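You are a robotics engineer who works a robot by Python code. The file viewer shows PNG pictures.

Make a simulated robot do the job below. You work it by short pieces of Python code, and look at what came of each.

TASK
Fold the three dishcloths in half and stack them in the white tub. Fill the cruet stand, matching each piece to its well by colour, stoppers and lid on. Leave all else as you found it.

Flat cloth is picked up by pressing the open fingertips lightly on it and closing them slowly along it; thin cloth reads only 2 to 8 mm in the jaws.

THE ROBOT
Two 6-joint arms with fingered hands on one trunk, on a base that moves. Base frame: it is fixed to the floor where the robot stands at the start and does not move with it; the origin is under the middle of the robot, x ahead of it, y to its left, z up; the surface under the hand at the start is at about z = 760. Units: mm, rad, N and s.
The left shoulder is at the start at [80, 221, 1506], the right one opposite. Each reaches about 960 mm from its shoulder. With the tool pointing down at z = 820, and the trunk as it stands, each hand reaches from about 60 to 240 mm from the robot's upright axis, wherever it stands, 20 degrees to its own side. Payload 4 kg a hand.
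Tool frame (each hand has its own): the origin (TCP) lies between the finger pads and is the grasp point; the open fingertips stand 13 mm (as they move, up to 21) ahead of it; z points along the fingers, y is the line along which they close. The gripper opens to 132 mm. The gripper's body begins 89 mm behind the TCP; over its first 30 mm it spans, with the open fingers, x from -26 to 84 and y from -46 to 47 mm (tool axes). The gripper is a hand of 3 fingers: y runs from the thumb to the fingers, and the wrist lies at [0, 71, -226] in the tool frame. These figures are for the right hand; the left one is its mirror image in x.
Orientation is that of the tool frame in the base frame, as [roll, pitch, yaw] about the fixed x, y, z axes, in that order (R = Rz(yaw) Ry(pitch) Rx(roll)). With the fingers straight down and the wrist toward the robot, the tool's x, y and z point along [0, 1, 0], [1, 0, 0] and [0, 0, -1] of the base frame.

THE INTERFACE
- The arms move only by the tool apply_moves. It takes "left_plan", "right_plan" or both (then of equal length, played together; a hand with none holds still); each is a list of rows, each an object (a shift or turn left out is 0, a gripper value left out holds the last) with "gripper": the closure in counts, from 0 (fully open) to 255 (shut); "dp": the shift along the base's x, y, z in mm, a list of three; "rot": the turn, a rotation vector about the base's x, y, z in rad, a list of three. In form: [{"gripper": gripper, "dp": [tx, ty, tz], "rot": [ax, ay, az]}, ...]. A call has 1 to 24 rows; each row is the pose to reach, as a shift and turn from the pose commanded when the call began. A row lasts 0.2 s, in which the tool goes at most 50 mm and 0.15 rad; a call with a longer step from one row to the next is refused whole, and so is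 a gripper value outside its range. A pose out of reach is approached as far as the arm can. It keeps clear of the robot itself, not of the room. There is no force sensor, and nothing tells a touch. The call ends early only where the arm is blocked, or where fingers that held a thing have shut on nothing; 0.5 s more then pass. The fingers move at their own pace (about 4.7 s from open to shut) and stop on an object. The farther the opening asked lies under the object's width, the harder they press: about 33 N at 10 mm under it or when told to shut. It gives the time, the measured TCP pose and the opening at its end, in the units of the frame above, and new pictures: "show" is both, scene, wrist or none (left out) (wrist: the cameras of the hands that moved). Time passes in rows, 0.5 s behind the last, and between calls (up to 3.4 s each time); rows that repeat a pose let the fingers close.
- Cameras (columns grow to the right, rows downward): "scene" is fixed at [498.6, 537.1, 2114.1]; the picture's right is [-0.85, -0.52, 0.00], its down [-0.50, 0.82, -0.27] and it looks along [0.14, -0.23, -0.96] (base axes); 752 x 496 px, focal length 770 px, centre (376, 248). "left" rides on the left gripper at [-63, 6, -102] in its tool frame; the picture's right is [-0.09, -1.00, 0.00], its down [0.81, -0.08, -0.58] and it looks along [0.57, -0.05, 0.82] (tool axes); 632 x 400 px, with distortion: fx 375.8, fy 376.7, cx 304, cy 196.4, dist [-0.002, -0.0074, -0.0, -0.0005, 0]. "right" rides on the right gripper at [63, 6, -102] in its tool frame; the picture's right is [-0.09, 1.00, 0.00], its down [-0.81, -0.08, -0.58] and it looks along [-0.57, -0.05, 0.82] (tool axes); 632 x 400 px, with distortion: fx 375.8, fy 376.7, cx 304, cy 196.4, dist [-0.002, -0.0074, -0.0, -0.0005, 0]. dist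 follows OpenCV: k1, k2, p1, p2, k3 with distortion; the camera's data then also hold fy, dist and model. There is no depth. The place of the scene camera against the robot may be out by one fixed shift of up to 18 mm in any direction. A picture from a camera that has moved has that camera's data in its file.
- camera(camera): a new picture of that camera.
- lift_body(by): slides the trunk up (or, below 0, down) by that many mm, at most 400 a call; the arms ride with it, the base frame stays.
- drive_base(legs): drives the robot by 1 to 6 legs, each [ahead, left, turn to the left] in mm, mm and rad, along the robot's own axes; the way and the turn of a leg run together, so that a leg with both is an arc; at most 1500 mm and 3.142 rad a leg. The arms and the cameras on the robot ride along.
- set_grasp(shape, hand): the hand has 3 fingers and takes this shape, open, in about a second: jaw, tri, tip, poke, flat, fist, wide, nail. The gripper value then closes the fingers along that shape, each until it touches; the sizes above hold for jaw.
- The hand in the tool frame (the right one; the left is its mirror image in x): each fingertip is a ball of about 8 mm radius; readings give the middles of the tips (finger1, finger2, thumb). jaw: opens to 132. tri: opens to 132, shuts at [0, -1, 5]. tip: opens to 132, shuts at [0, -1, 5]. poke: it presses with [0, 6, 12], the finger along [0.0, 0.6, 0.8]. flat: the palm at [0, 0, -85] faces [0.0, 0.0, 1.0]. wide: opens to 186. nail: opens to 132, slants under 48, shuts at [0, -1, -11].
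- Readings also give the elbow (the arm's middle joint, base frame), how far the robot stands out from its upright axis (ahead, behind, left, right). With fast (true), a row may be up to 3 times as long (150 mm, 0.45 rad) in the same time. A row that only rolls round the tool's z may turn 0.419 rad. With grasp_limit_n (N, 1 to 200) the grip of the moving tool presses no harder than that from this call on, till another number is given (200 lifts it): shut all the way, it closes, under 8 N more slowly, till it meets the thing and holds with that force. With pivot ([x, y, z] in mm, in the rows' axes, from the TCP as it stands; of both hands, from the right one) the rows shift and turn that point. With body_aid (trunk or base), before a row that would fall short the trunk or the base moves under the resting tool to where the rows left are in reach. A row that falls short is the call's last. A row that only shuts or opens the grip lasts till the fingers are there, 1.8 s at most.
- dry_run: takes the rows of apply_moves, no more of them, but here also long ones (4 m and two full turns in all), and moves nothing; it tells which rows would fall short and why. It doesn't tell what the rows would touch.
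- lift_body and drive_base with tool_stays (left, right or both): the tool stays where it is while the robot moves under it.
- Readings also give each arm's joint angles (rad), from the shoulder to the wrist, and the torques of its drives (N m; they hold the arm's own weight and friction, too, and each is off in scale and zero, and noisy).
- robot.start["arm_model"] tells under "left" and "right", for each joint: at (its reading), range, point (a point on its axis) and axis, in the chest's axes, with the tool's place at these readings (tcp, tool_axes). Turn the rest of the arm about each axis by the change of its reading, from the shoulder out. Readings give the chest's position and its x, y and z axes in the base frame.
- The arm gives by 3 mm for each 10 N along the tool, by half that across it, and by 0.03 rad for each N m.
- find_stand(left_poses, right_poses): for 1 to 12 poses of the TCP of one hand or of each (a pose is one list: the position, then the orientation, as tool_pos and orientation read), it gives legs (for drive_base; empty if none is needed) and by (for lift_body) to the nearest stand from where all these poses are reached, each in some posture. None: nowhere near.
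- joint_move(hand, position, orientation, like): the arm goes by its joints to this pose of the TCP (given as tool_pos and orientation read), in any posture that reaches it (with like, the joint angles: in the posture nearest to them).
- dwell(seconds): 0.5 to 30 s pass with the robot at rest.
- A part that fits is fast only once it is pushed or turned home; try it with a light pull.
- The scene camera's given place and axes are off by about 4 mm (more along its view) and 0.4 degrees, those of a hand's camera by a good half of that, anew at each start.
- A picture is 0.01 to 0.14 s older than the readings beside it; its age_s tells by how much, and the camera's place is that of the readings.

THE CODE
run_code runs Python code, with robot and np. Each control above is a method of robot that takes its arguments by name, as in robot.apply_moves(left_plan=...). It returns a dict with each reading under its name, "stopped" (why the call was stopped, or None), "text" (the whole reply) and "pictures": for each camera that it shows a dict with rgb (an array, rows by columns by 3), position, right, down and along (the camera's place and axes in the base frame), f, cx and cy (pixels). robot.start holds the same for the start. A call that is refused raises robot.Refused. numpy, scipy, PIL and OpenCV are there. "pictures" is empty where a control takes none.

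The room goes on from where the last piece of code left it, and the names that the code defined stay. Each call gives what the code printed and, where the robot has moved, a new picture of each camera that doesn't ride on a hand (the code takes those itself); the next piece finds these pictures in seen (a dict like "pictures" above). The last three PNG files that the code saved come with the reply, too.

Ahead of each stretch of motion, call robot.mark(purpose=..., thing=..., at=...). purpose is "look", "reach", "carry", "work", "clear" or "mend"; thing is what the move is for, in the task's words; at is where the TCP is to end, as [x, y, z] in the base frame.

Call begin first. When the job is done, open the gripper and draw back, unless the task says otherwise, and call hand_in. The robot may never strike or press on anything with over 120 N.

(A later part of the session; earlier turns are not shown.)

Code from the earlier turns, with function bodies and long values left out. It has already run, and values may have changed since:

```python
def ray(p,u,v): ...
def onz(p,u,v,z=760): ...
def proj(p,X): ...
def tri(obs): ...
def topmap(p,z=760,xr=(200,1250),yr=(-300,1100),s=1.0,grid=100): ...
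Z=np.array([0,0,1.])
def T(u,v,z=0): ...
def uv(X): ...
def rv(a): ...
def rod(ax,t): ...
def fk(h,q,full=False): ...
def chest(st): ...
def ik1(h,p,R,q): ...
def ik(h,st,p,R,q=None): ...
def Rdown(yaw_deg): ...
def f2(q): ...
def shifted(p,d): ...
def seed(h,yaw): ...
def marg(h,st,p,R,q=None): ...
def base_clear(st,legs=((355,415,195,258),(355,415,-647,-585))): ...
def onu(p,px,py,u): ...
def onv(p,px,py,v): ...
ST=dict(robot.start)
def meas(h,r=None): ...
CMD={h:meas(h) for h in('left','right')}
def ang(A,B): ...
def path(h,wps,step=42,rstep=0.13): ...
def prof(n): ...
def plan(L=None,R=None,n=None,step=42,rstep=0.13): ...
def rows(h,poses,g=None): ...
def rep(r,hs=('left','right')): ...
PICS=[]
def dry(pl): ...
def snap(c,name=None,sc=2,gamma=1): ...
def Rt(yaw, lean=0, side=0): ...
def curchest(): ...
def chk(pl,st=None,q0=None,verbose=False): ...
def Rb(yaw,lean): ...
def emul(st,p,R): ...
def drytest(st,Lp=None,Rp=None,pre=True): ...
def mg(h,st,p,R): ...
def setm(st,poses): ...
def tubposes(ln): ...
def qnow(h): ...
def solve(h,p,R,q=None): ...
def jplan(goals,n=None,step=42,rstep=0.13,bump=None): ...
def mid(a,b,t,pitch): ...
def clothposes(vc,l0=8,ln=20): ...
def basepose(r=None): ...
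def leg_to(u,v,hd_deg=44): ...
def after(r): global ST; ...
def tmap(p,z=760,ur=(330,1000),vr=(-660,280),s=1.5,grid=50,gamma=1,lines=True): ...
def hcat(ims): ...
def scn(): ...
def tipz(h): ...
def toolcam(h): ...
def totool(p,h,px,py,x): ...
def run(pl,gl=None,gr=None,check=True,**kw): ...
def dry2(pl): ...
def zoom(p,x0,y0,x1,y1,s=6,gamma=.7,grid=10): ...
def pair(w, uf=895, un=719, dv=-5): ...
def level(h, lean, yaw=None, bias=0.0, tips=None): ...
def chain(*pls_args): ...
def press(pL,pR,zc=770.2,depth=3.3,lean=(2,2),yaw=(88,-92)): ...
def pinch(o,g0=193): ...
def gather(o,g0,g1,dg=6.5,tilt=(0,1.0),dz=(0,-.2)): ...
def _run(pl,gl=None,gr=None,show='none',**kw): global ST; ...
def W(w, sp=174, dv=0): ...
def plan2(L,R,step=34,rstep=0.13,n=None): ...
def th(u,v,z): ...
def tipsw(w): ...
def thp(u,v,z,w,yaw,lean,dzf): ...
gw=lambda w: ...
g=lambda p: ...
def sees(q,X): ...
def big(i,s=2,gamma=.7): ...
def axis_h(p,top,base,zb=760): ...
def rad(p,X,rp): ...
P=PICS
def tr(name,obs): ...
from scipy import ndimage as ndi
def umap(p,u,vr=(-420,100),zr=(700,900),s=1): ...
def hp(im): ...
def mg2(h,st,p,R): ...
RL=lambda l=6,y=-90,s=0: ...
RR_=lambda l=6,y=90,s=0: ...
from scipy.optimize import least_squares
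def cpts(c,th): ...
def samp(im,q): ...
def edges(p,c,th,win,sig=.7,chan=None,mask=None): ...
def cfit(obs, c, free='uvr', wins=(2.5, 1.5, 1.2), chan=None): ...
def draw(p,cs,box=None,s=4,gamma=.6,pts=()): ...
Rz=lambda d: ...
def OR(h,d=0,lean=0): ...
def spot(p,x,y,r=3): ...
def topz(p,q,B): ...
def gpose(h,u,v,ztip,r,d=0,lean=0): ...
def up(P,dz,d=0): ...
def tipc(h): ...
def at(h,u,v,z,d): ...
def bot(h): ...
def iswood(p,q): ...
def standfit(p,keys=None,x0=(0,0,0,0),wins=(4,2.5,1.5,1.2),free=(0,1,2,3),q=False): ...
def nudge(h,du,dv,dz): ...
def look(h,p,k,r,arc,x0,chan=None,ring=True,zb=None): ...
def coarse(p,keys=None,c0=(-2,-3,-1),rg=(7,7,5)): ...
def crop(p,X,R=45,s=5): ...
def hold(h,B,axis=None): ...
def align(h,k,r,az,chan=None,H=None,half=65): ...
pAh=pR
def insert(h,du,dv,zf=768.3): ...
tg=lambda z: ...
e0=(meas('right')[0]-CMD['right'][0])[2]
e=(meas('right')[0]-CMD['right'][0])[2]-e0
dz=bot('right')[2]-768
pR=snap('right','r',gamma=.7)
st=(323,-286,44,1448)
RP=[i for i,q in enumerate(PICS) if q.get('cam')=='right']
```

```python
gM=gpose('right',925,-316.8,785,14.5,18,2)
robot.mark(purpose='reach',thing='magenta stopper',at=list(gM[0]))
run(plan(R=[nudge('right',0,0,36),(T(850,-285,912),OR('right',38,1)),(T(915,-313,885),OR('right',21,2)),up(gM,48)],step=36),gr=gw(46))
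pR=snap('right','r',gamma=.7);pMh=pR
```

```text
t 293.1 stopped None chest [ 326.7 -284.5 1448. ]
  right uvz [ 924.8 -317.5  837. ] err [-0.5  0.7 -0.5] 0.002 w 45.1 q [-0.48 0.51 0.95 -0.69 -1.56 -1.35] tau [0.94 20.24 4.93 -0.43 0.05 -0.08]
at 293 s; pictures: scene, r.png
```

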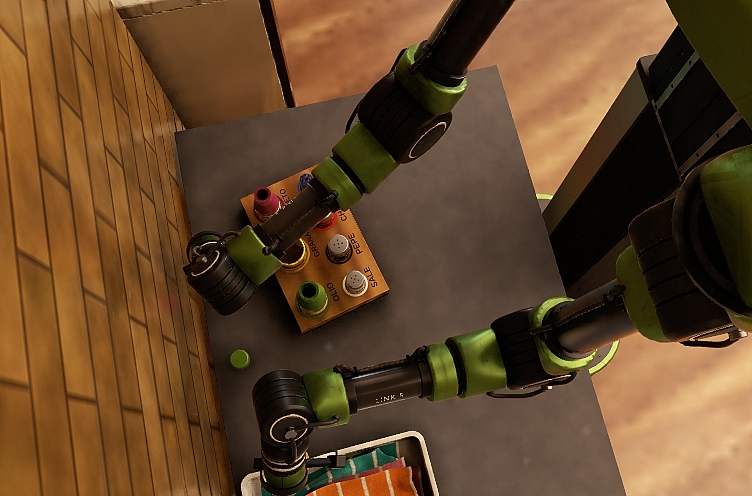

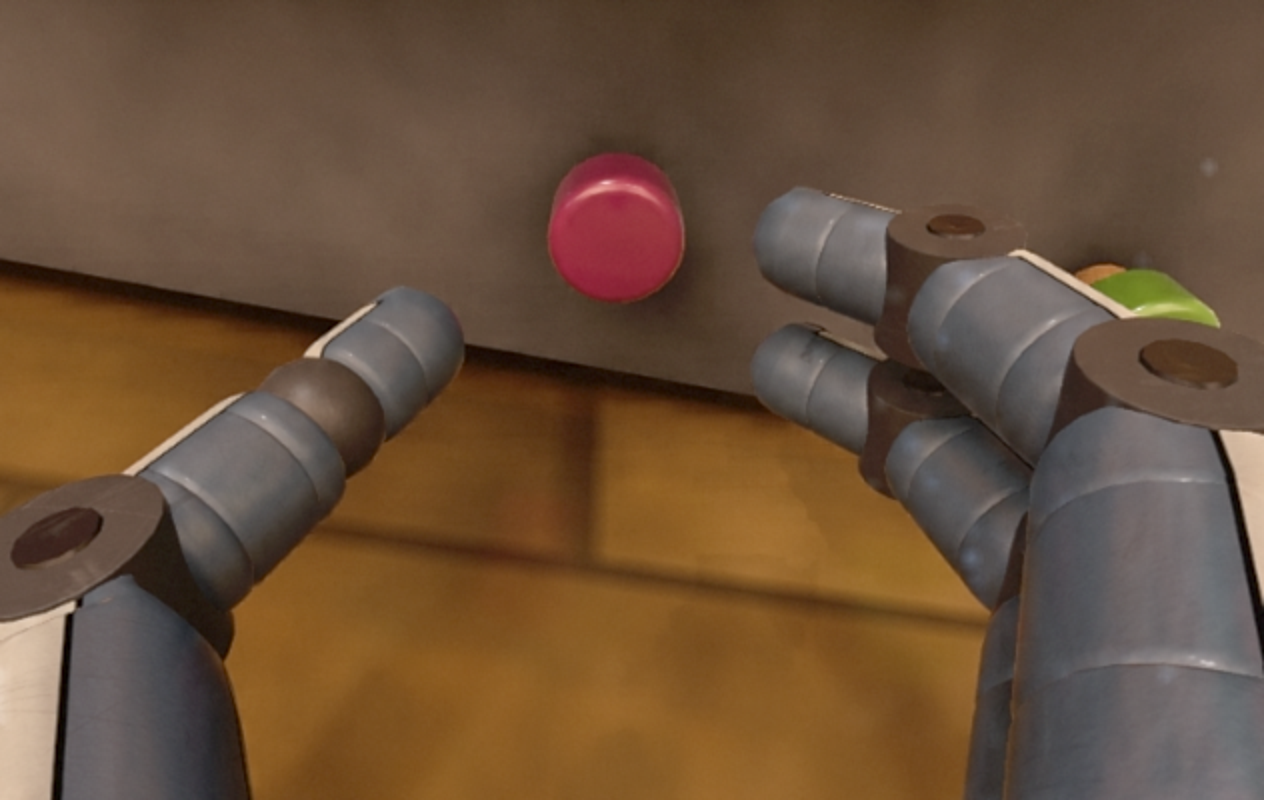

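```python
RP=[i for i,q in enumerate(PICS) if q.get('cam')=='right']
pO1,pO2=P[RP[-2]],P[RP[-4]]
def az(p,c): d=uv(np.array(p['position']))[:2]-np.array(c[:2]);return np.degrees(np.arctan2(d[1],d[0]))
c=(925,-316.8)
far=lambda p,h_=75:(p,(az(p,c)+180-h_,az(p,c)+180+h_));near=lambda p,h_=65:(p,(az(p,c)-h_,az(p,c)+h_))
ch=(1,-1,0)
t_=cfit([far(pMh),far(pAh),far(pO1),far(pO2)],(*c,792,14.2),free='uvzr',wins=(4,2,1.2),chan=ch);print('top',t_[0].round(1),t_[1:])
h_b=cfit([near(pMh),near(pAh)],(*t_[0][:2],777,14.4),free='z',wins=(5,2,1.2),chan=ch);print('head bottom',h_b[0].round(1),h_b[1:])
ck=cfit([near(pO1,60)],(*t_[0][:2],760,10),free='r',wins=(4,2,1.2),chan=(1,0,-1));print('cork',ck[0].round(1),ck[1:])
hcat([draw(q,[t_[0],h_b[0],ck[0]],s=6) for q in(pMh,pO1,pO2)]).save('a.png')
```

```text
top [ 925.7 -316.6  794.8   13.9] (0.3, 136)
head bottom [ 925.7 -316.6  782.2   14.4] (0.4, 53)
cork [ 925.7 -316.6  760.    10.9] (0.4, 11)
at 293 s; pictures: a.png
```

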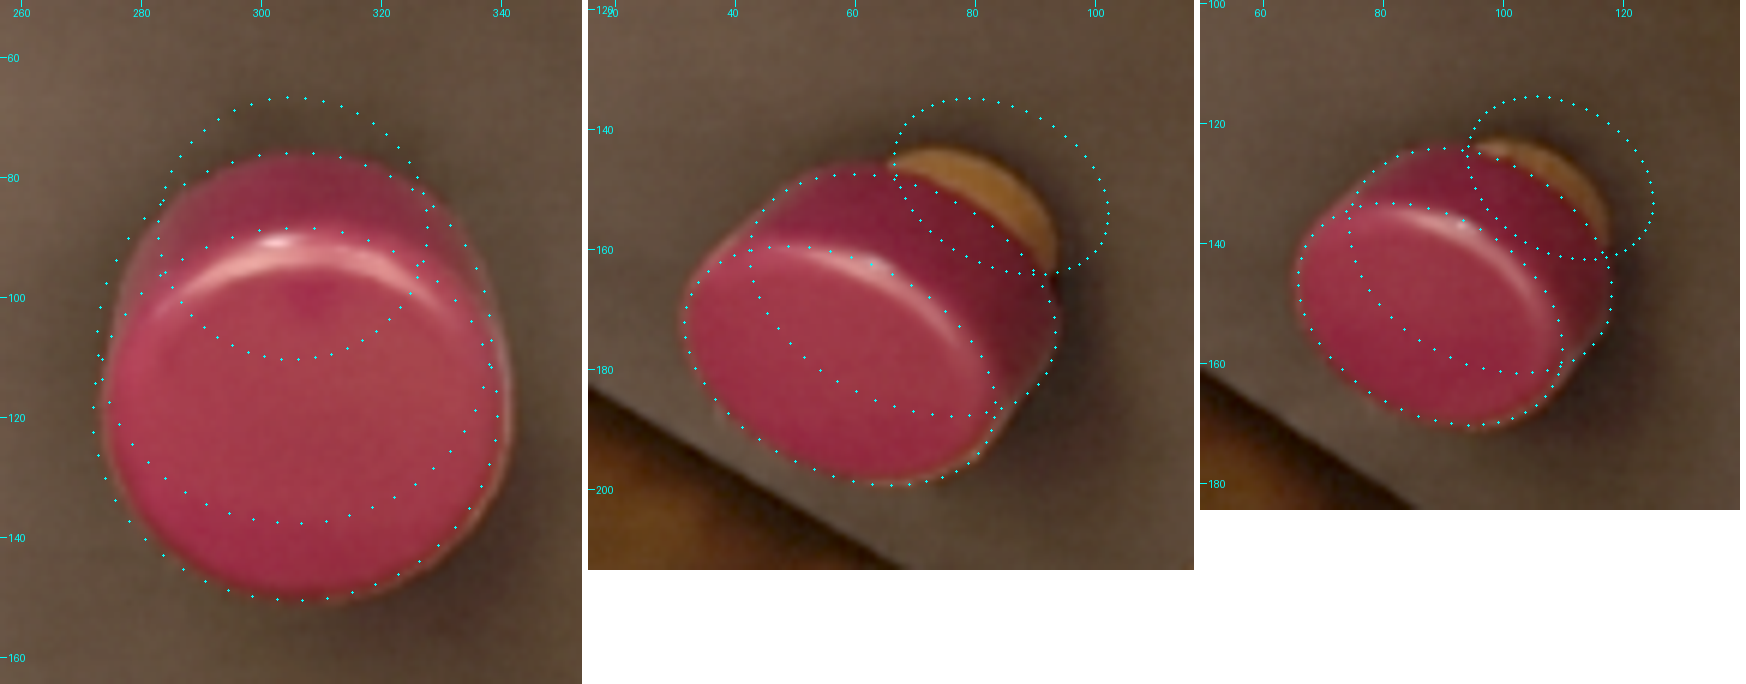

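```python
gM=gpose('right',925.3,-317,786.3,14,18,2)
run(plan(R=[up(gM,20),gM],step=24));pM0=snap('right')
t0=cfit([far(pM0,85)],(925.7,-316.6,794.8,13.9),wins=(5,2,1.2),chan=ch);n0=cfit([near(pM0)],(925.7,-316.6,780,13.9),wins=(5,2,1.2),chan=ch,free='uv')
run({'right':[gM]},gr=255,grasp_limit_n=26);pR=snap('right')
t1=cfit([far(pR,50)],t0[0],wins=(7,3,1.2),chan=ch,free='uv');n1=cfit([near(pR,40)],n0[0],wins=(7,3,1.2),chan=ch,free='uv')
print(t0[0].round(1),n0[0].round(1),t1[0].round(1),n1[0].round(1),tipc('right'))
hcat([draw(pM0,[t0[0],n0[0]],box=(230,90,390,240),s=5),draw(pR,[t1[0],n1[0]],box=(230,90,390,240),s=5)]).save('a.png')
```

```text
t 294.1 stopped None chest [ 326.9 -284.4 1448. ]
  right uvz [ 925.3 -317.4  790.5] err [-0.3  1.1 -0.3] 0.002 w 45.1 q [-0.48 0.58 0.70 -0.70 -1.42 -1.23] tau [0.87 20.77 4.94 -0.48 -0.02 -0.12]
t 297.3 stopped None chest [ 326.9 -284.4 1448. ]
  right uvz [ 925.5 -318.2  791.4] err [-0.1  0.2  0.6] 0.001 w 16.6 q [-0.47 0.57 0.71 -0.70 -1.42 -1.23] tau [1.87 20.38 4.77 -0.45 -0.13 -0.10]
[ 925.4 -316.1  794.8   13.4] [ 925.4 -316.   780.    13.9] [ 928.9 -312.8  794.8   13.4] [ 925.6 -317.3  780.    13.9] [ 931.4 -310.8  788.6   11.8]
at 297 s; pictures: scene, a.png
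```

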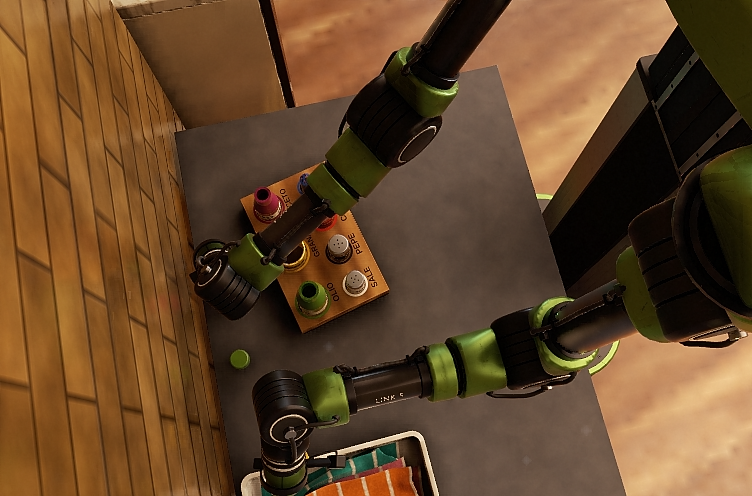

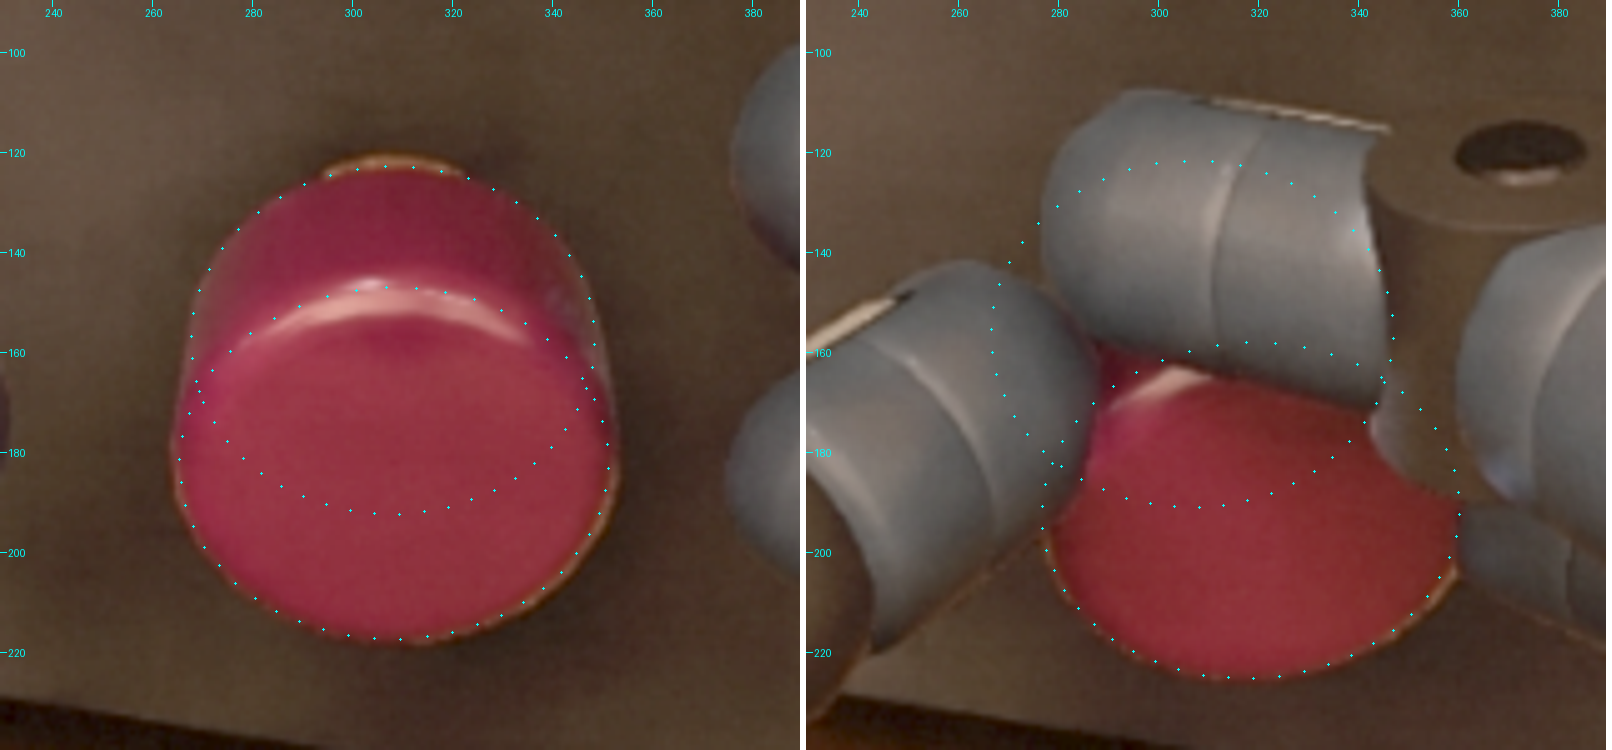

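```python
print(ST['right_fingertips'],tipz('right'))
big(pR).save('a.png')
def tooltop(p,h_,q,z):
    P_,R_=meas(h_);return R_.T@(T(*q[:2],z)-P_)
print(tooltop(pR,'right',t1[0],786),tooltop(pR,'right',t0[0],786))
```

```text
[[11.6, 1.4, 1.7], [-12.0, 24.5, 4.8], [0.1, -12.9, 1.8]] [[ 914.1 -320.4  789.3]
 [ 929.5 -291.2  787. ]
 [ 929.4 -330.5  789.6]]
[-4.7  4.1  5.6] [-0.3  2.1  5.4]
at 297 s; pictures: a.png
```

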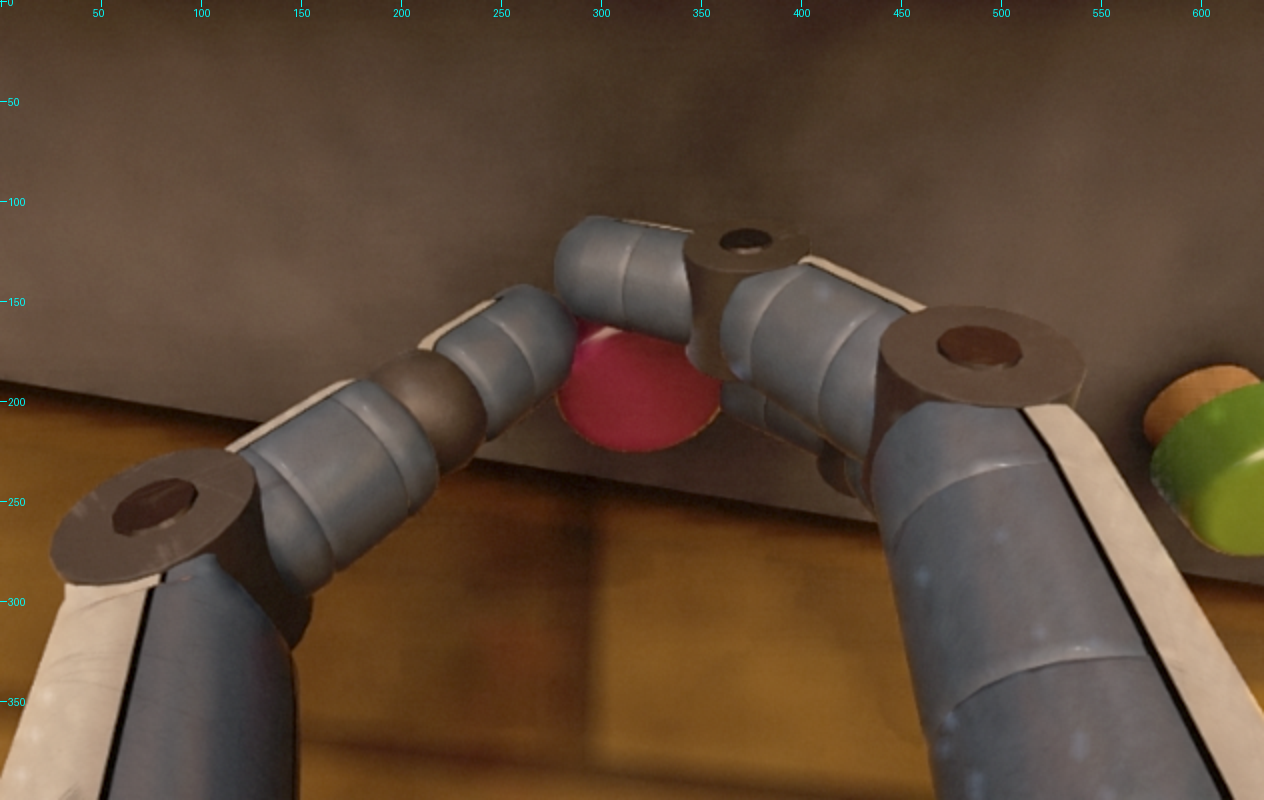

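```python
robot.mark(purpose='mend',thing='magenta stopper: grip it squarely',at=list(gM[0]))
run({'right':[gM]},gr=gw(44));pM0=snap('right')
t0=cfit([far(pM0,85)],(928,-314,794.8,13.4),wins=(9,4,2,1.2),chan=ch,free='uv');n0=cfit([near(pM0)],(*t0[0][:2],780,13.9),wins=(6,2,1.2),chan=ch,free='uv')
print(t0[0].round(1),t0[1:],n0[0].round(1),n0[1:])
draw(pM0,[t0[0],n0[0]],box=(200,70,420,270),s=5).save('a.png')
```

```text
t 298.7 stopped None chest [ 326.9 -284.4 1448. ]
  right uvz [ 925.2 -318.4  791.2] err [-0.4  0.1  0.4] 0.001 w 43.3 q [-0.47 0.57 0.71 -0.70 -1.42 -1.23] tau [1.19 20.80 4.78 -0.45 -0.06 -0.08]
[ 924.7 -315.   794.8   13.4] (0.11, 43) [ 924.7 -314.9  780.    13.9] (0.23, 33)
at 299 s; pictures: scene, a.png
```

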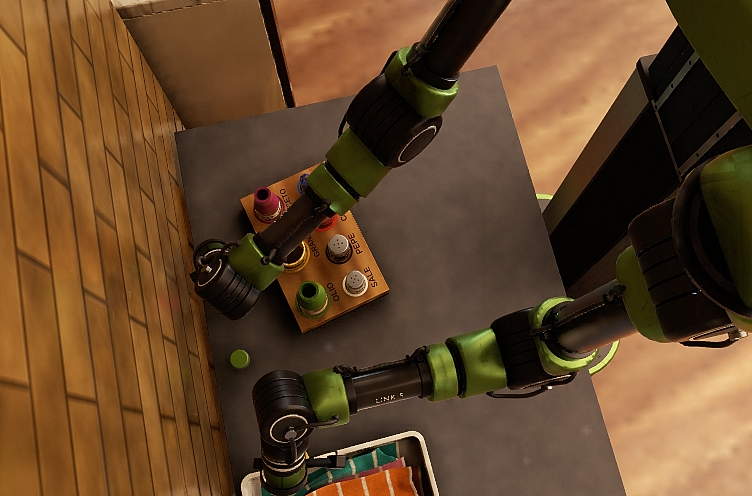

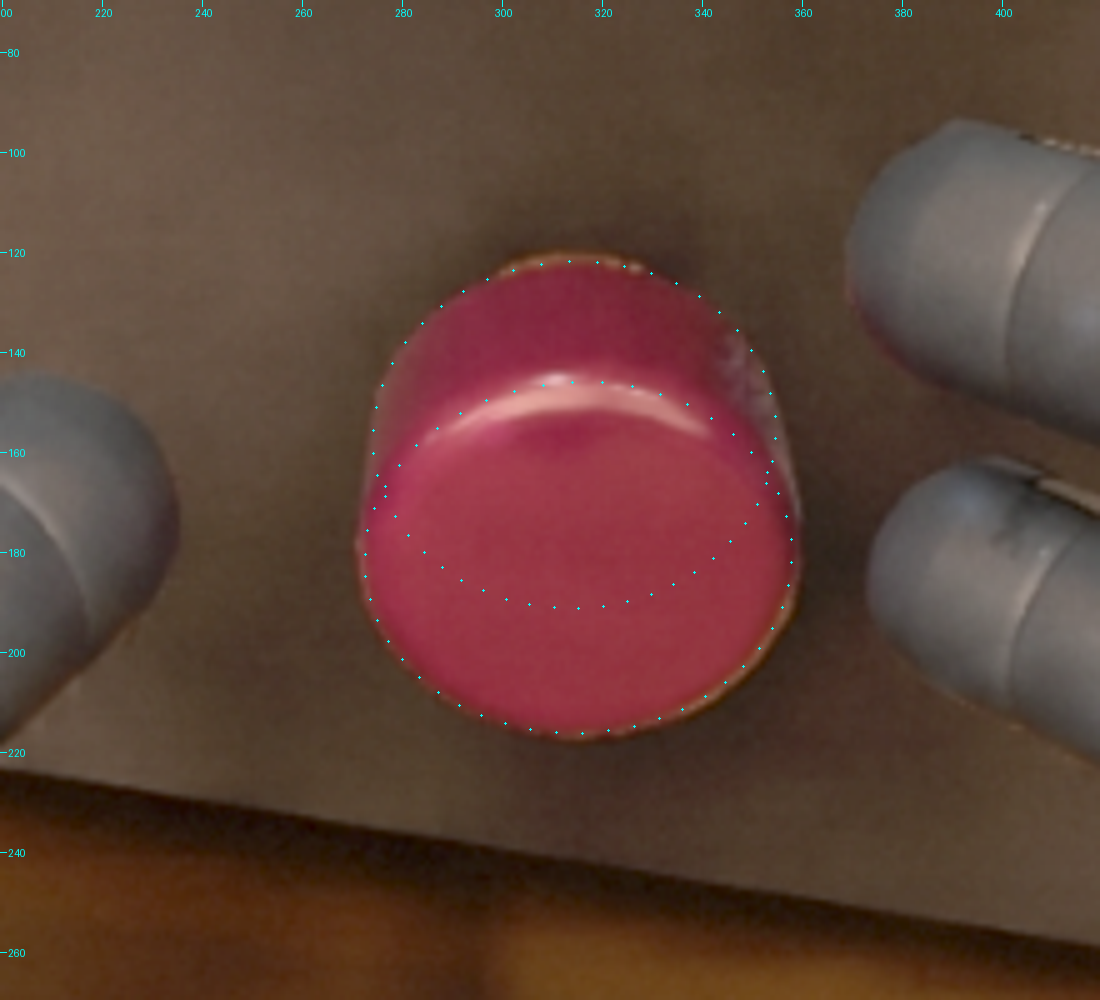

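```python
def tipfit(p,h,tips=None):
    P_,R_=meas(h);t=np.array(ST[h+'_fingertips']) if tips is None else tips;im=ndi.gaussian_filter((p['rgb']/255.)**.7,(.8,.8,0));out=[]
    for k in range(3):
        X=P_+R_@t[k];q=proj(p,X);dep=(X-p['position'])@np.array(p['along']);r_=8*p['f']/dep
        mid=0 if q[0]<305 else 180
        c=np.r_[q,r_]
        for w in(10,5,2):
            th=np.radians(np.arange(mid-60,mid+61,4.));n=np.c_[np.cos(th),np.sin(th)];ss=np.arange(-w,w+.01,.2)
            Q=c[:2]+(c[2]+ss)[None,:,None]*n[:,None];G=np.linalg.norm(samp(im,Q+.7*n[:,None])-samp(im,Q-.7*n[:,None]),axis=2);E=Q[np.arange(len(th)),G.argmax(1)]
            c[:2]=least_squares(lambda y:np.linalg.norm(E-y,axis=1)-c[2],c[:2],loss='cauchy',f_scale=.5).x
        o,d=ray(p,*c[:2]);o=R_.T@(o-P_);d=R_.T@d;Y=o+d*(t[k][2]-o[2])/d[2];out.append(Y-t[k]);print(q.round(1),c.round(1),'seen - told (tool xy)',(Y-t[k]).round(1))
    return np.mean(out,0)
print(ST['right_fingertips']);print(tipfit(pM0,'right'))
```

```text
[[12.1, 29.2, 3.9], [-11.7, 31.4, 4.3], [-0.4, -29.7, 3.6]]
[395.3 128.9] [394.8 121.6  26. ] seen - told (tool xy) [ 2.4 -0.2  0. ]
[398.3 191.4] [396.6 185.2  23.2] seen - told (tool xy) [ 2.6 -0.7 -0. ]
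[216.1 178.5] [211.9 173.1  23.9] seen - told (tool xy) [ 2.2 -0.9 -0. ]
[ 2.4 -0.6 -0. ]
at 299 s; pictures: none, as the robot has not moved
```

```python
CO={'right':np.array([2.4,-.6,0])}
def true(h,c): R_=meas(h)[1];return uv(T(c[0],c[1],c[2])-R_@CO[h])
c=true('right',(924.7,-315,786));e=meas('right')[0]-CMD['right'][0]
gM=gpose('right',c[0],c[1],786.3,14,18,2);gM=(gM[0]-e*np.array([1,1,0]),gM[1])
run({'right':[gM]});run({'right':[gM]},gr=255,grasp_limit_n=16);pR=snap('right')
t1=cfit([far(pR,50)],t0[0],wins=(7,3,1.2),chan=ch,free='uv');n1=cfit([(pR,(198-50,198+5))],n0[0],wins=(5,3,1.2),chan=ch,free='uv')
print(t1[0].round(1),n1[0].round(1),tipc('right'),ST['right_fingertips'])
draw(pR,[t1[0],n1[0]],box=(220,80,400,240),s=6).save('a.png')
```

```text
t 299.3 stopped None chest [ 327.  -284.2 1448. ]
  right uvz [ 927.1 -315.4  791. ] err [-0.4 -0.2  0.2] 0.002 w 43.3 q [-0.48 0.59 0.68 -0.70 -1.41 -1.22] tau [0.87 21.72 4.54 -0.48 0.01 -0.03]
t 301.1 stopped None chest [ 327.  -284.5 1448. ]
  right uvz [ 927.  -315.4  790.7] err [-0.5 -0.1 -0.1] 0.001 w 20.4 q [-0.48 0.59 0.68 -0.70 -1.41 -1.22] tau [1.22 21.63 5.02 -0.49 -0.10 -0.09]
[ 925.1 -314.8  794.8   13.4] [ 925.1 -315.   780.    13.9] [ 929.6 -312.9  786.3   12.3] [[11.9, 15.3, 4.6], [-11.7, 20.0, 5.0], [0.3, -18.5, 3.7]]
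at 301 s; pictures: scene, a.png
```

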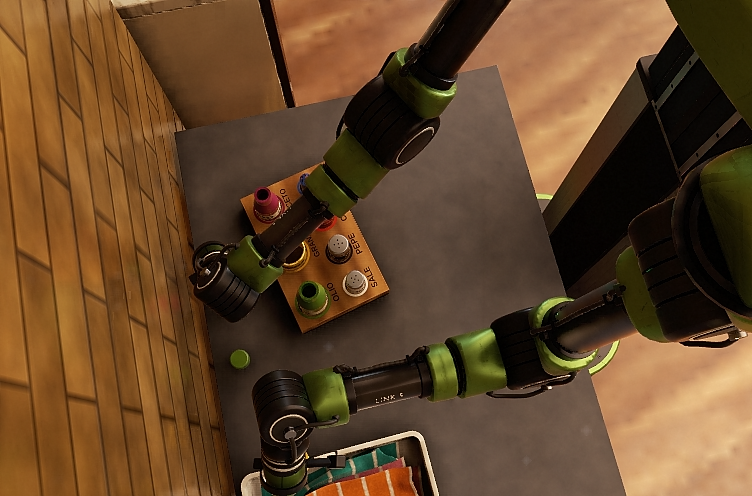

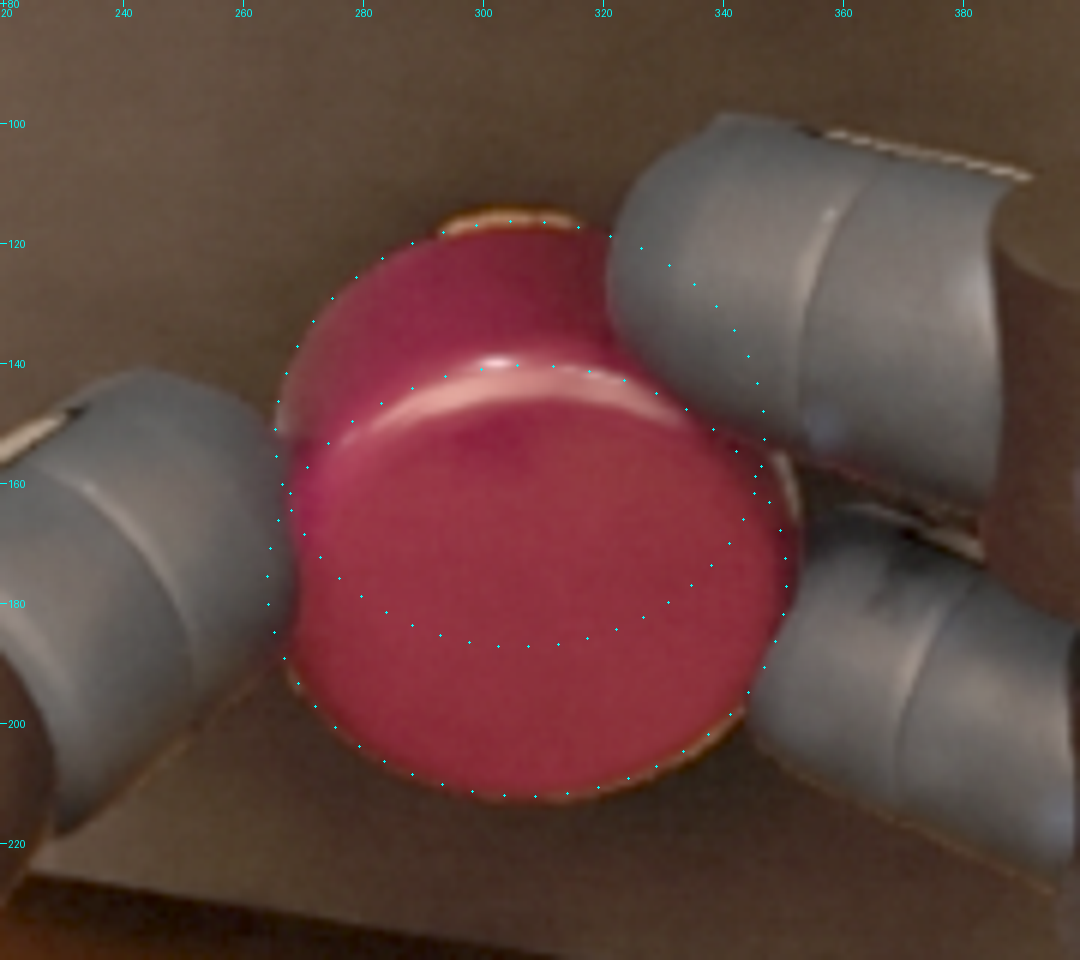

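```python
hold('right',(925.1,-314.9,760))
robot.mark(purpose='carry',thing='magenta stopper',at=list(at('right',827.1,-442.7,853,9)[0]))
run(plan(R=[at('right',924,-316,790,0),at('right',905,-345,865,3),at('right',850,-418,897,7),at('right',828,-442,896,9),at('right',827.1,-442.7,886,9)],step=36))
pR=snap('right');B=bot('right')
t1=cfit([(pR,(27-50,27+50))],(B[0],B[1],B[2]+34.8,13.4),wins=(6,3,1.2),chan=ch,free='uv');n1=cfit([(pR,(207-50,207+5))],(B[0],B[1],B[2]+20,13.9),wins=(4,2,1.2),free='uv')
m1=cfit([(pR,(207-80,207+70))],(827.1,-442.7,872.6,10.3),wins=(6,3,1.2),chan=(-1,0,0),free='uv')
print(B.round(1),t1[0].round(1),n1[0].round(1),m1[0].round(1),m1[1:])
draw(pR,[t1[0],n1[0],m1[0]],box=(220,20,400,240),s=5).save('a.png')
```

```text
in tool [ 2.7  1.  30.6]
t 303.5 stopped None chest [ 326.4 -284.9 1448. ]
  right uvz [ 828.5 -443.4  917. ] err [-0.5 -0.5  0.3] 0.004 w 20.0 q [-0.30 0.07 1.80 -0.68 -1.68 -1.87] tau [0.93 10.85 5.19 -0.52 0.26 -0.04]
[ 826.6 -443.1  886.3] [ 826.6 -443.4  921.1   13.4] [ 825.3 -442.2  906.3   13.9] [ 828.7 -442.   872.6   10.3] (0.13, 34)
at 303 s; pictures: scene, a.png
```

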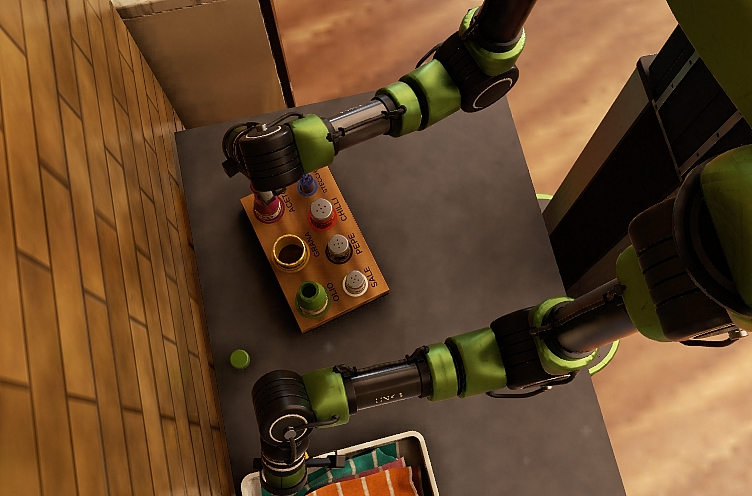

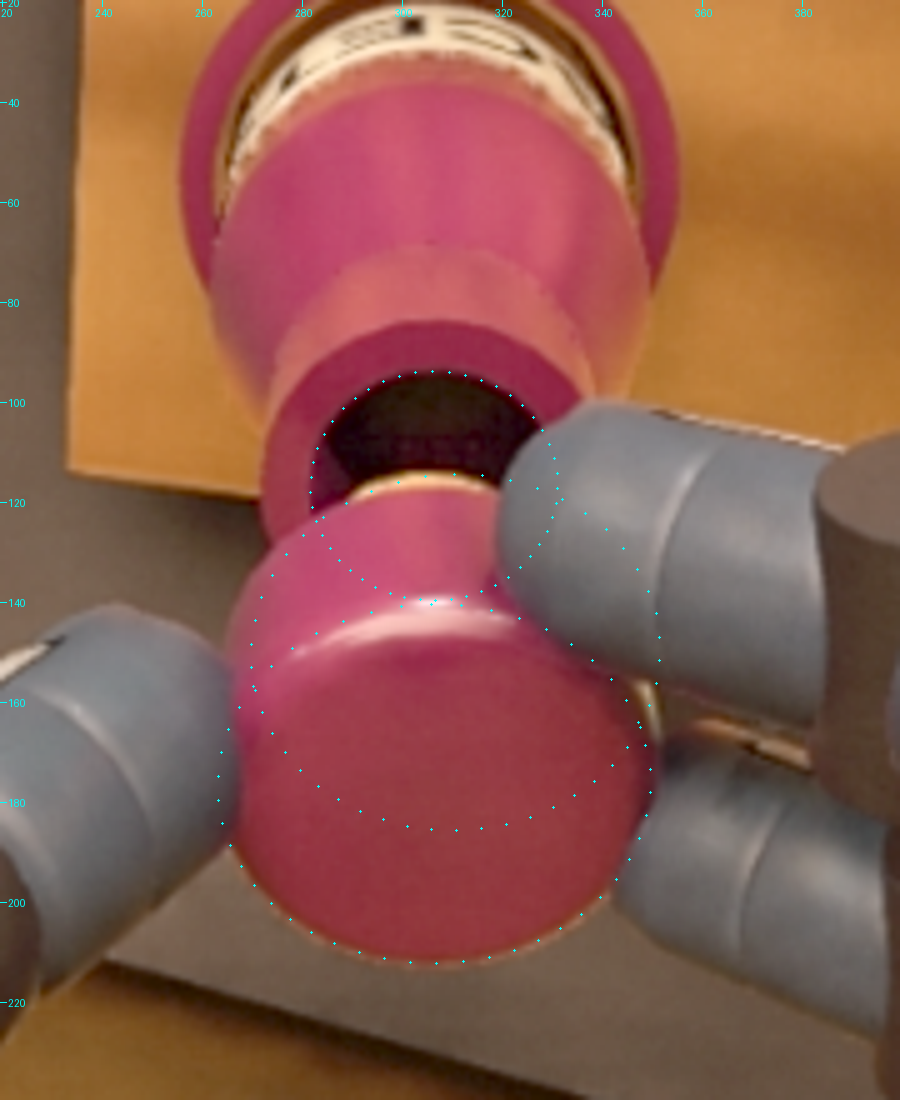

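```python
robot.mark(purpose='work',thing='magenta stopper: press it home',at=list(nudge('right',1.9,1.2,-35)[0]))
run({'right':[nudge('right',1.5,1,-5),nudge('right',1.9,1.2,-11),nudge('right',1.9,1.2,-16),nudge('right',1.9,1.2,-22),nudge('right',1.9,1.2,-27)]})
pR=snap('right');B=bot('right');print(B)
zoom(pR,220,20,400,240,s=5).save('a.png')
```

```text
t 304.9 stopped None chest [ 326.1 -285.1 1448. ]
  right uvz [ 830.3 -442.1  890.1] err [-0.6 -0.4  0.4] 0.005 w 20.0 q [-0.31 0.07 1.73 -0.68 -1.62 -1.81] tau [1.39 11.03 5.24 -0.45 0.36 -0.02]
[ 828.4 -441.8  859.4]
at 305 s; pictures: scene, a.png
```

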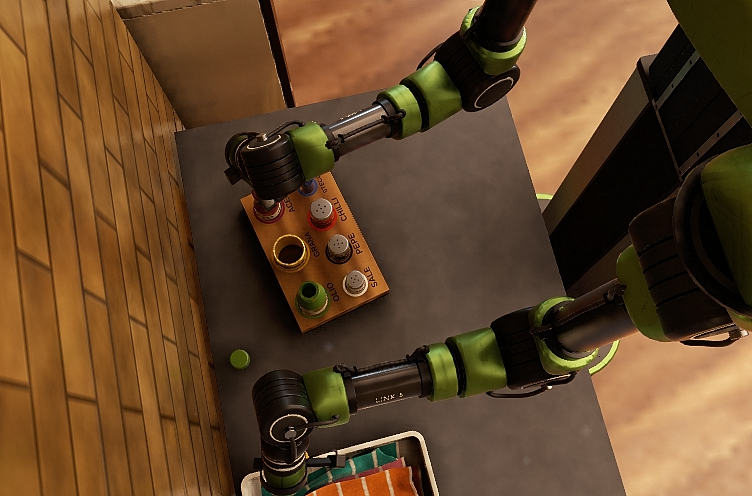

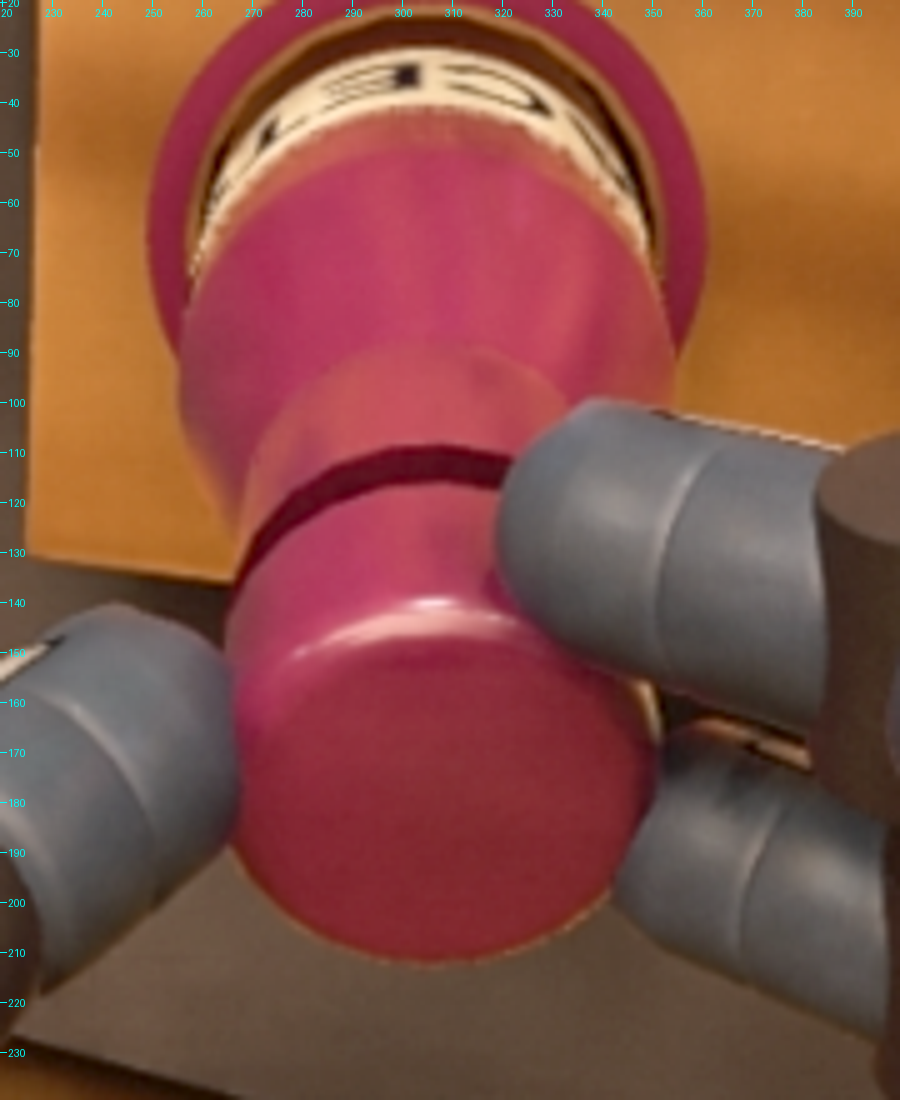

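```python
run({'right':[nudge('right',0,0,-z) for z in(2,4,6,8,10,11,11)]},gr=255,grasp_limit_n=30)
pR=snap('right');B=bot('right');print(B,ST['right_fingertips'])
zoom(pR,220,20,400,240,s=5).save('a.png')
```

```text
t 306.5 stopped None chest [ 324.3 -284.7 1448.1]
  right uvz [ 830.3 -441.9  884.9] err [-0.6 -0.3  6.2] 0.006 w 20.4 q [-0.30 0.07 1.71 -0.68 -1.60 -1.80] tau [0.19 7.18 1.22 0.13 0.31 0.14]
[ 828.5 -441.6  854.2] [[11.8, 13.8, 4.2], [-12.1, 18.3, 5.2], [0.2, -17.8, 2.6]]
at 307 s; pictures: scene, a.png
```

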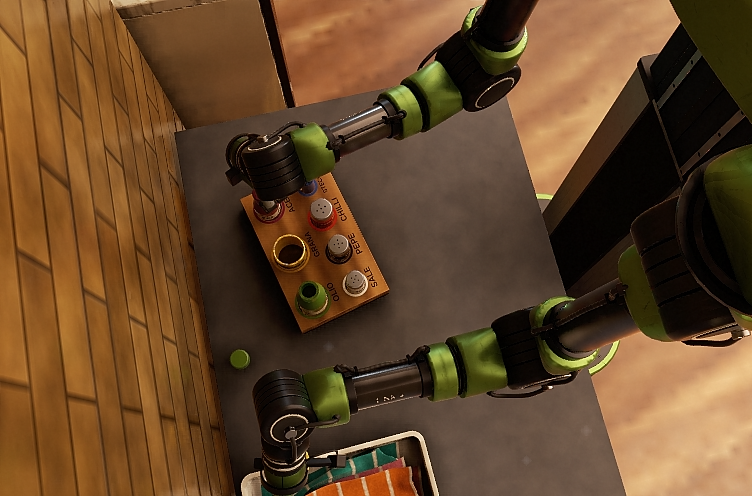

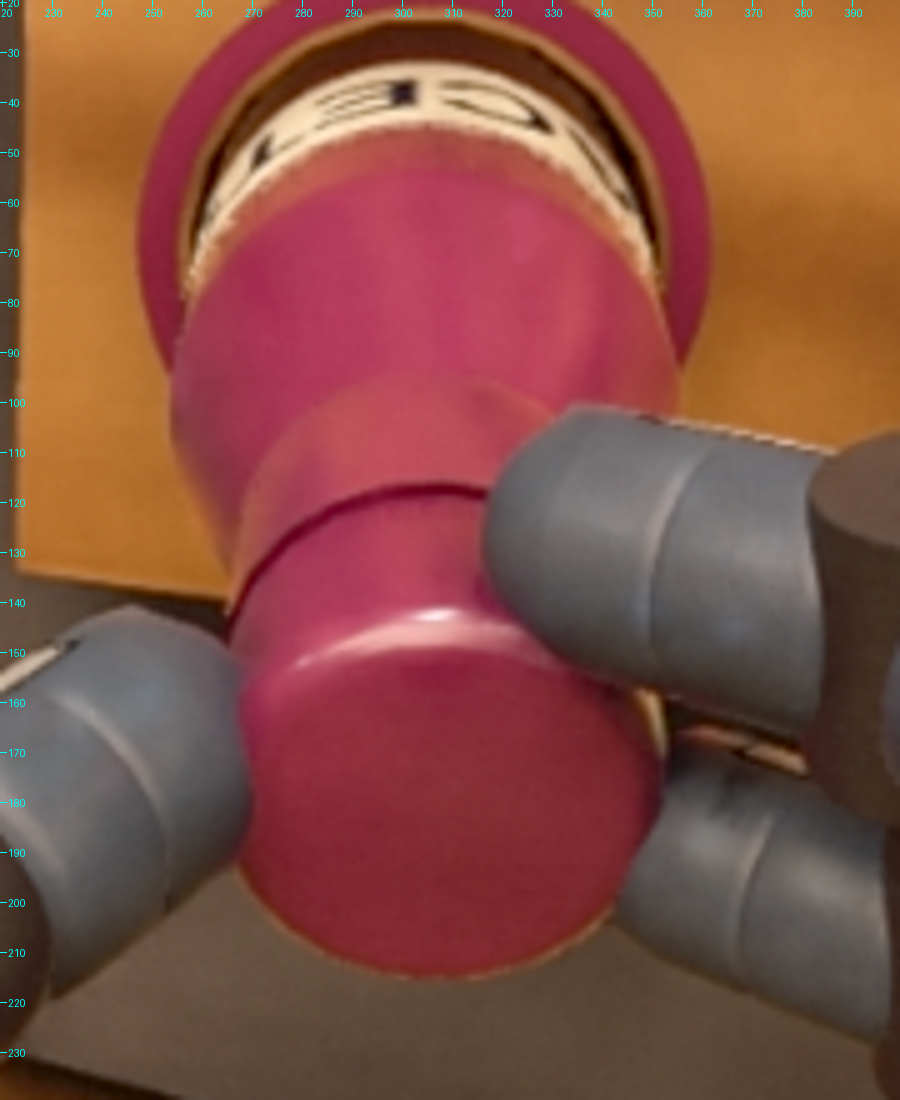

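```python
pP=pR
robot.mark(purpose='work',thing='magenta stopper: check it with a light pull',at=list(nudge('right',0,0,11)[0]))
run({'right':[nudge('right',0,0,z) for z in(4,8,11)]})
pR=snap('right');print(bot('right'))
hcat([zoom(pP,230,10,390,170,s=5),zoom(pR,230,10,390,170,s=5)]).save('a.png')
```

```text
t 307.6 stopped None chest [ 326.  -285.  1447.9]
  right uvz [ 830.4 -441.6  889.9] err [-0.5  0.1  0.2] 0.005 w 20.4 q [-0.31 0.07 1.73 -0.68 -1.62 -1.81] tau [0.79 12.19 5.69 -0.50 0.18 -0.09]
[ 828.5 -441.3  859.2]
at 308 s; pictures: scene, a.png
```

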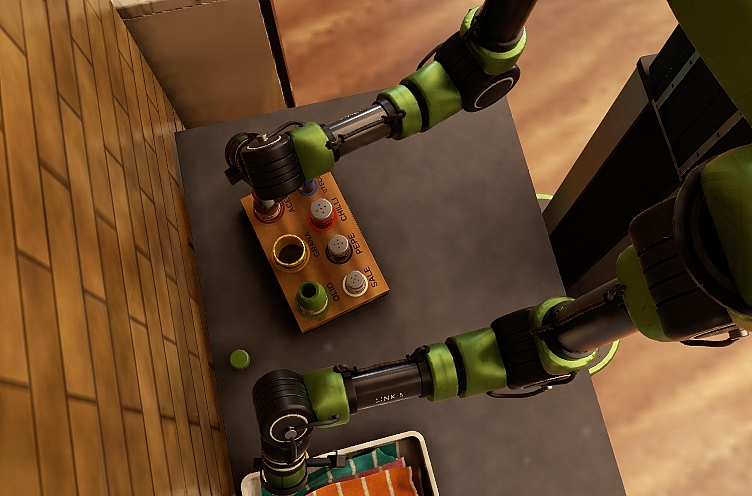

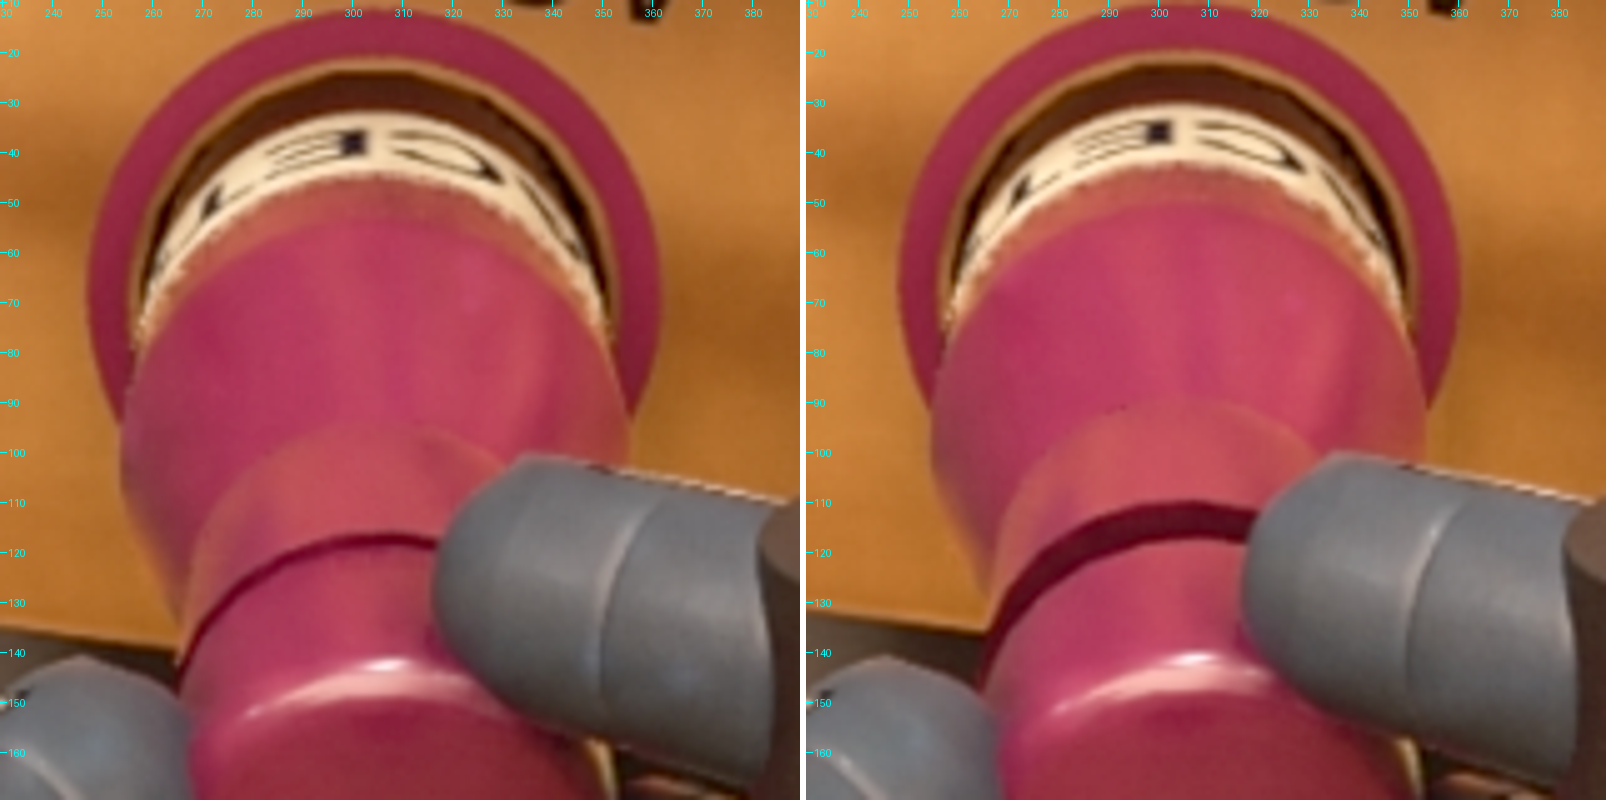

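```python
robot.mark(purpose='work',thing='magenta stopper: press it home again',at=list(nudge('right',0,0,-6)[0]))
run({'right':[nudge('right',0,0,z) for z in(7,14,17,13,6,0,-4,-7,-10,-13,-15.5,-15.5)]},gr=255,grasp_limit_n=200)
pP=snap('right');print(bot('right'),ST['right_fingertips'])
zoom(pP,220,10,400,240,s=5).save('a.png')
```

```text
t 310.2 stopped None chest [ 322.9 -284.5 1448.2]
  right uvz [ 830.4 -441.9  884.1] err [-0.5 -0.2  9.9] 0.010 w 21.1 q [-0.30 0.07 1.71 -0.68 -1.59 -1.80] tau [1.52 3.45 -1.90 0.59 0.49 0.11]
[ 828.7 -441.5  853.4] [[11.8, 13.8, 4.2], [-11.7, 18.4, 3.6], [-0.6, -16.6, 3.3]]
at 310 s; pictures: scene, a.png
```

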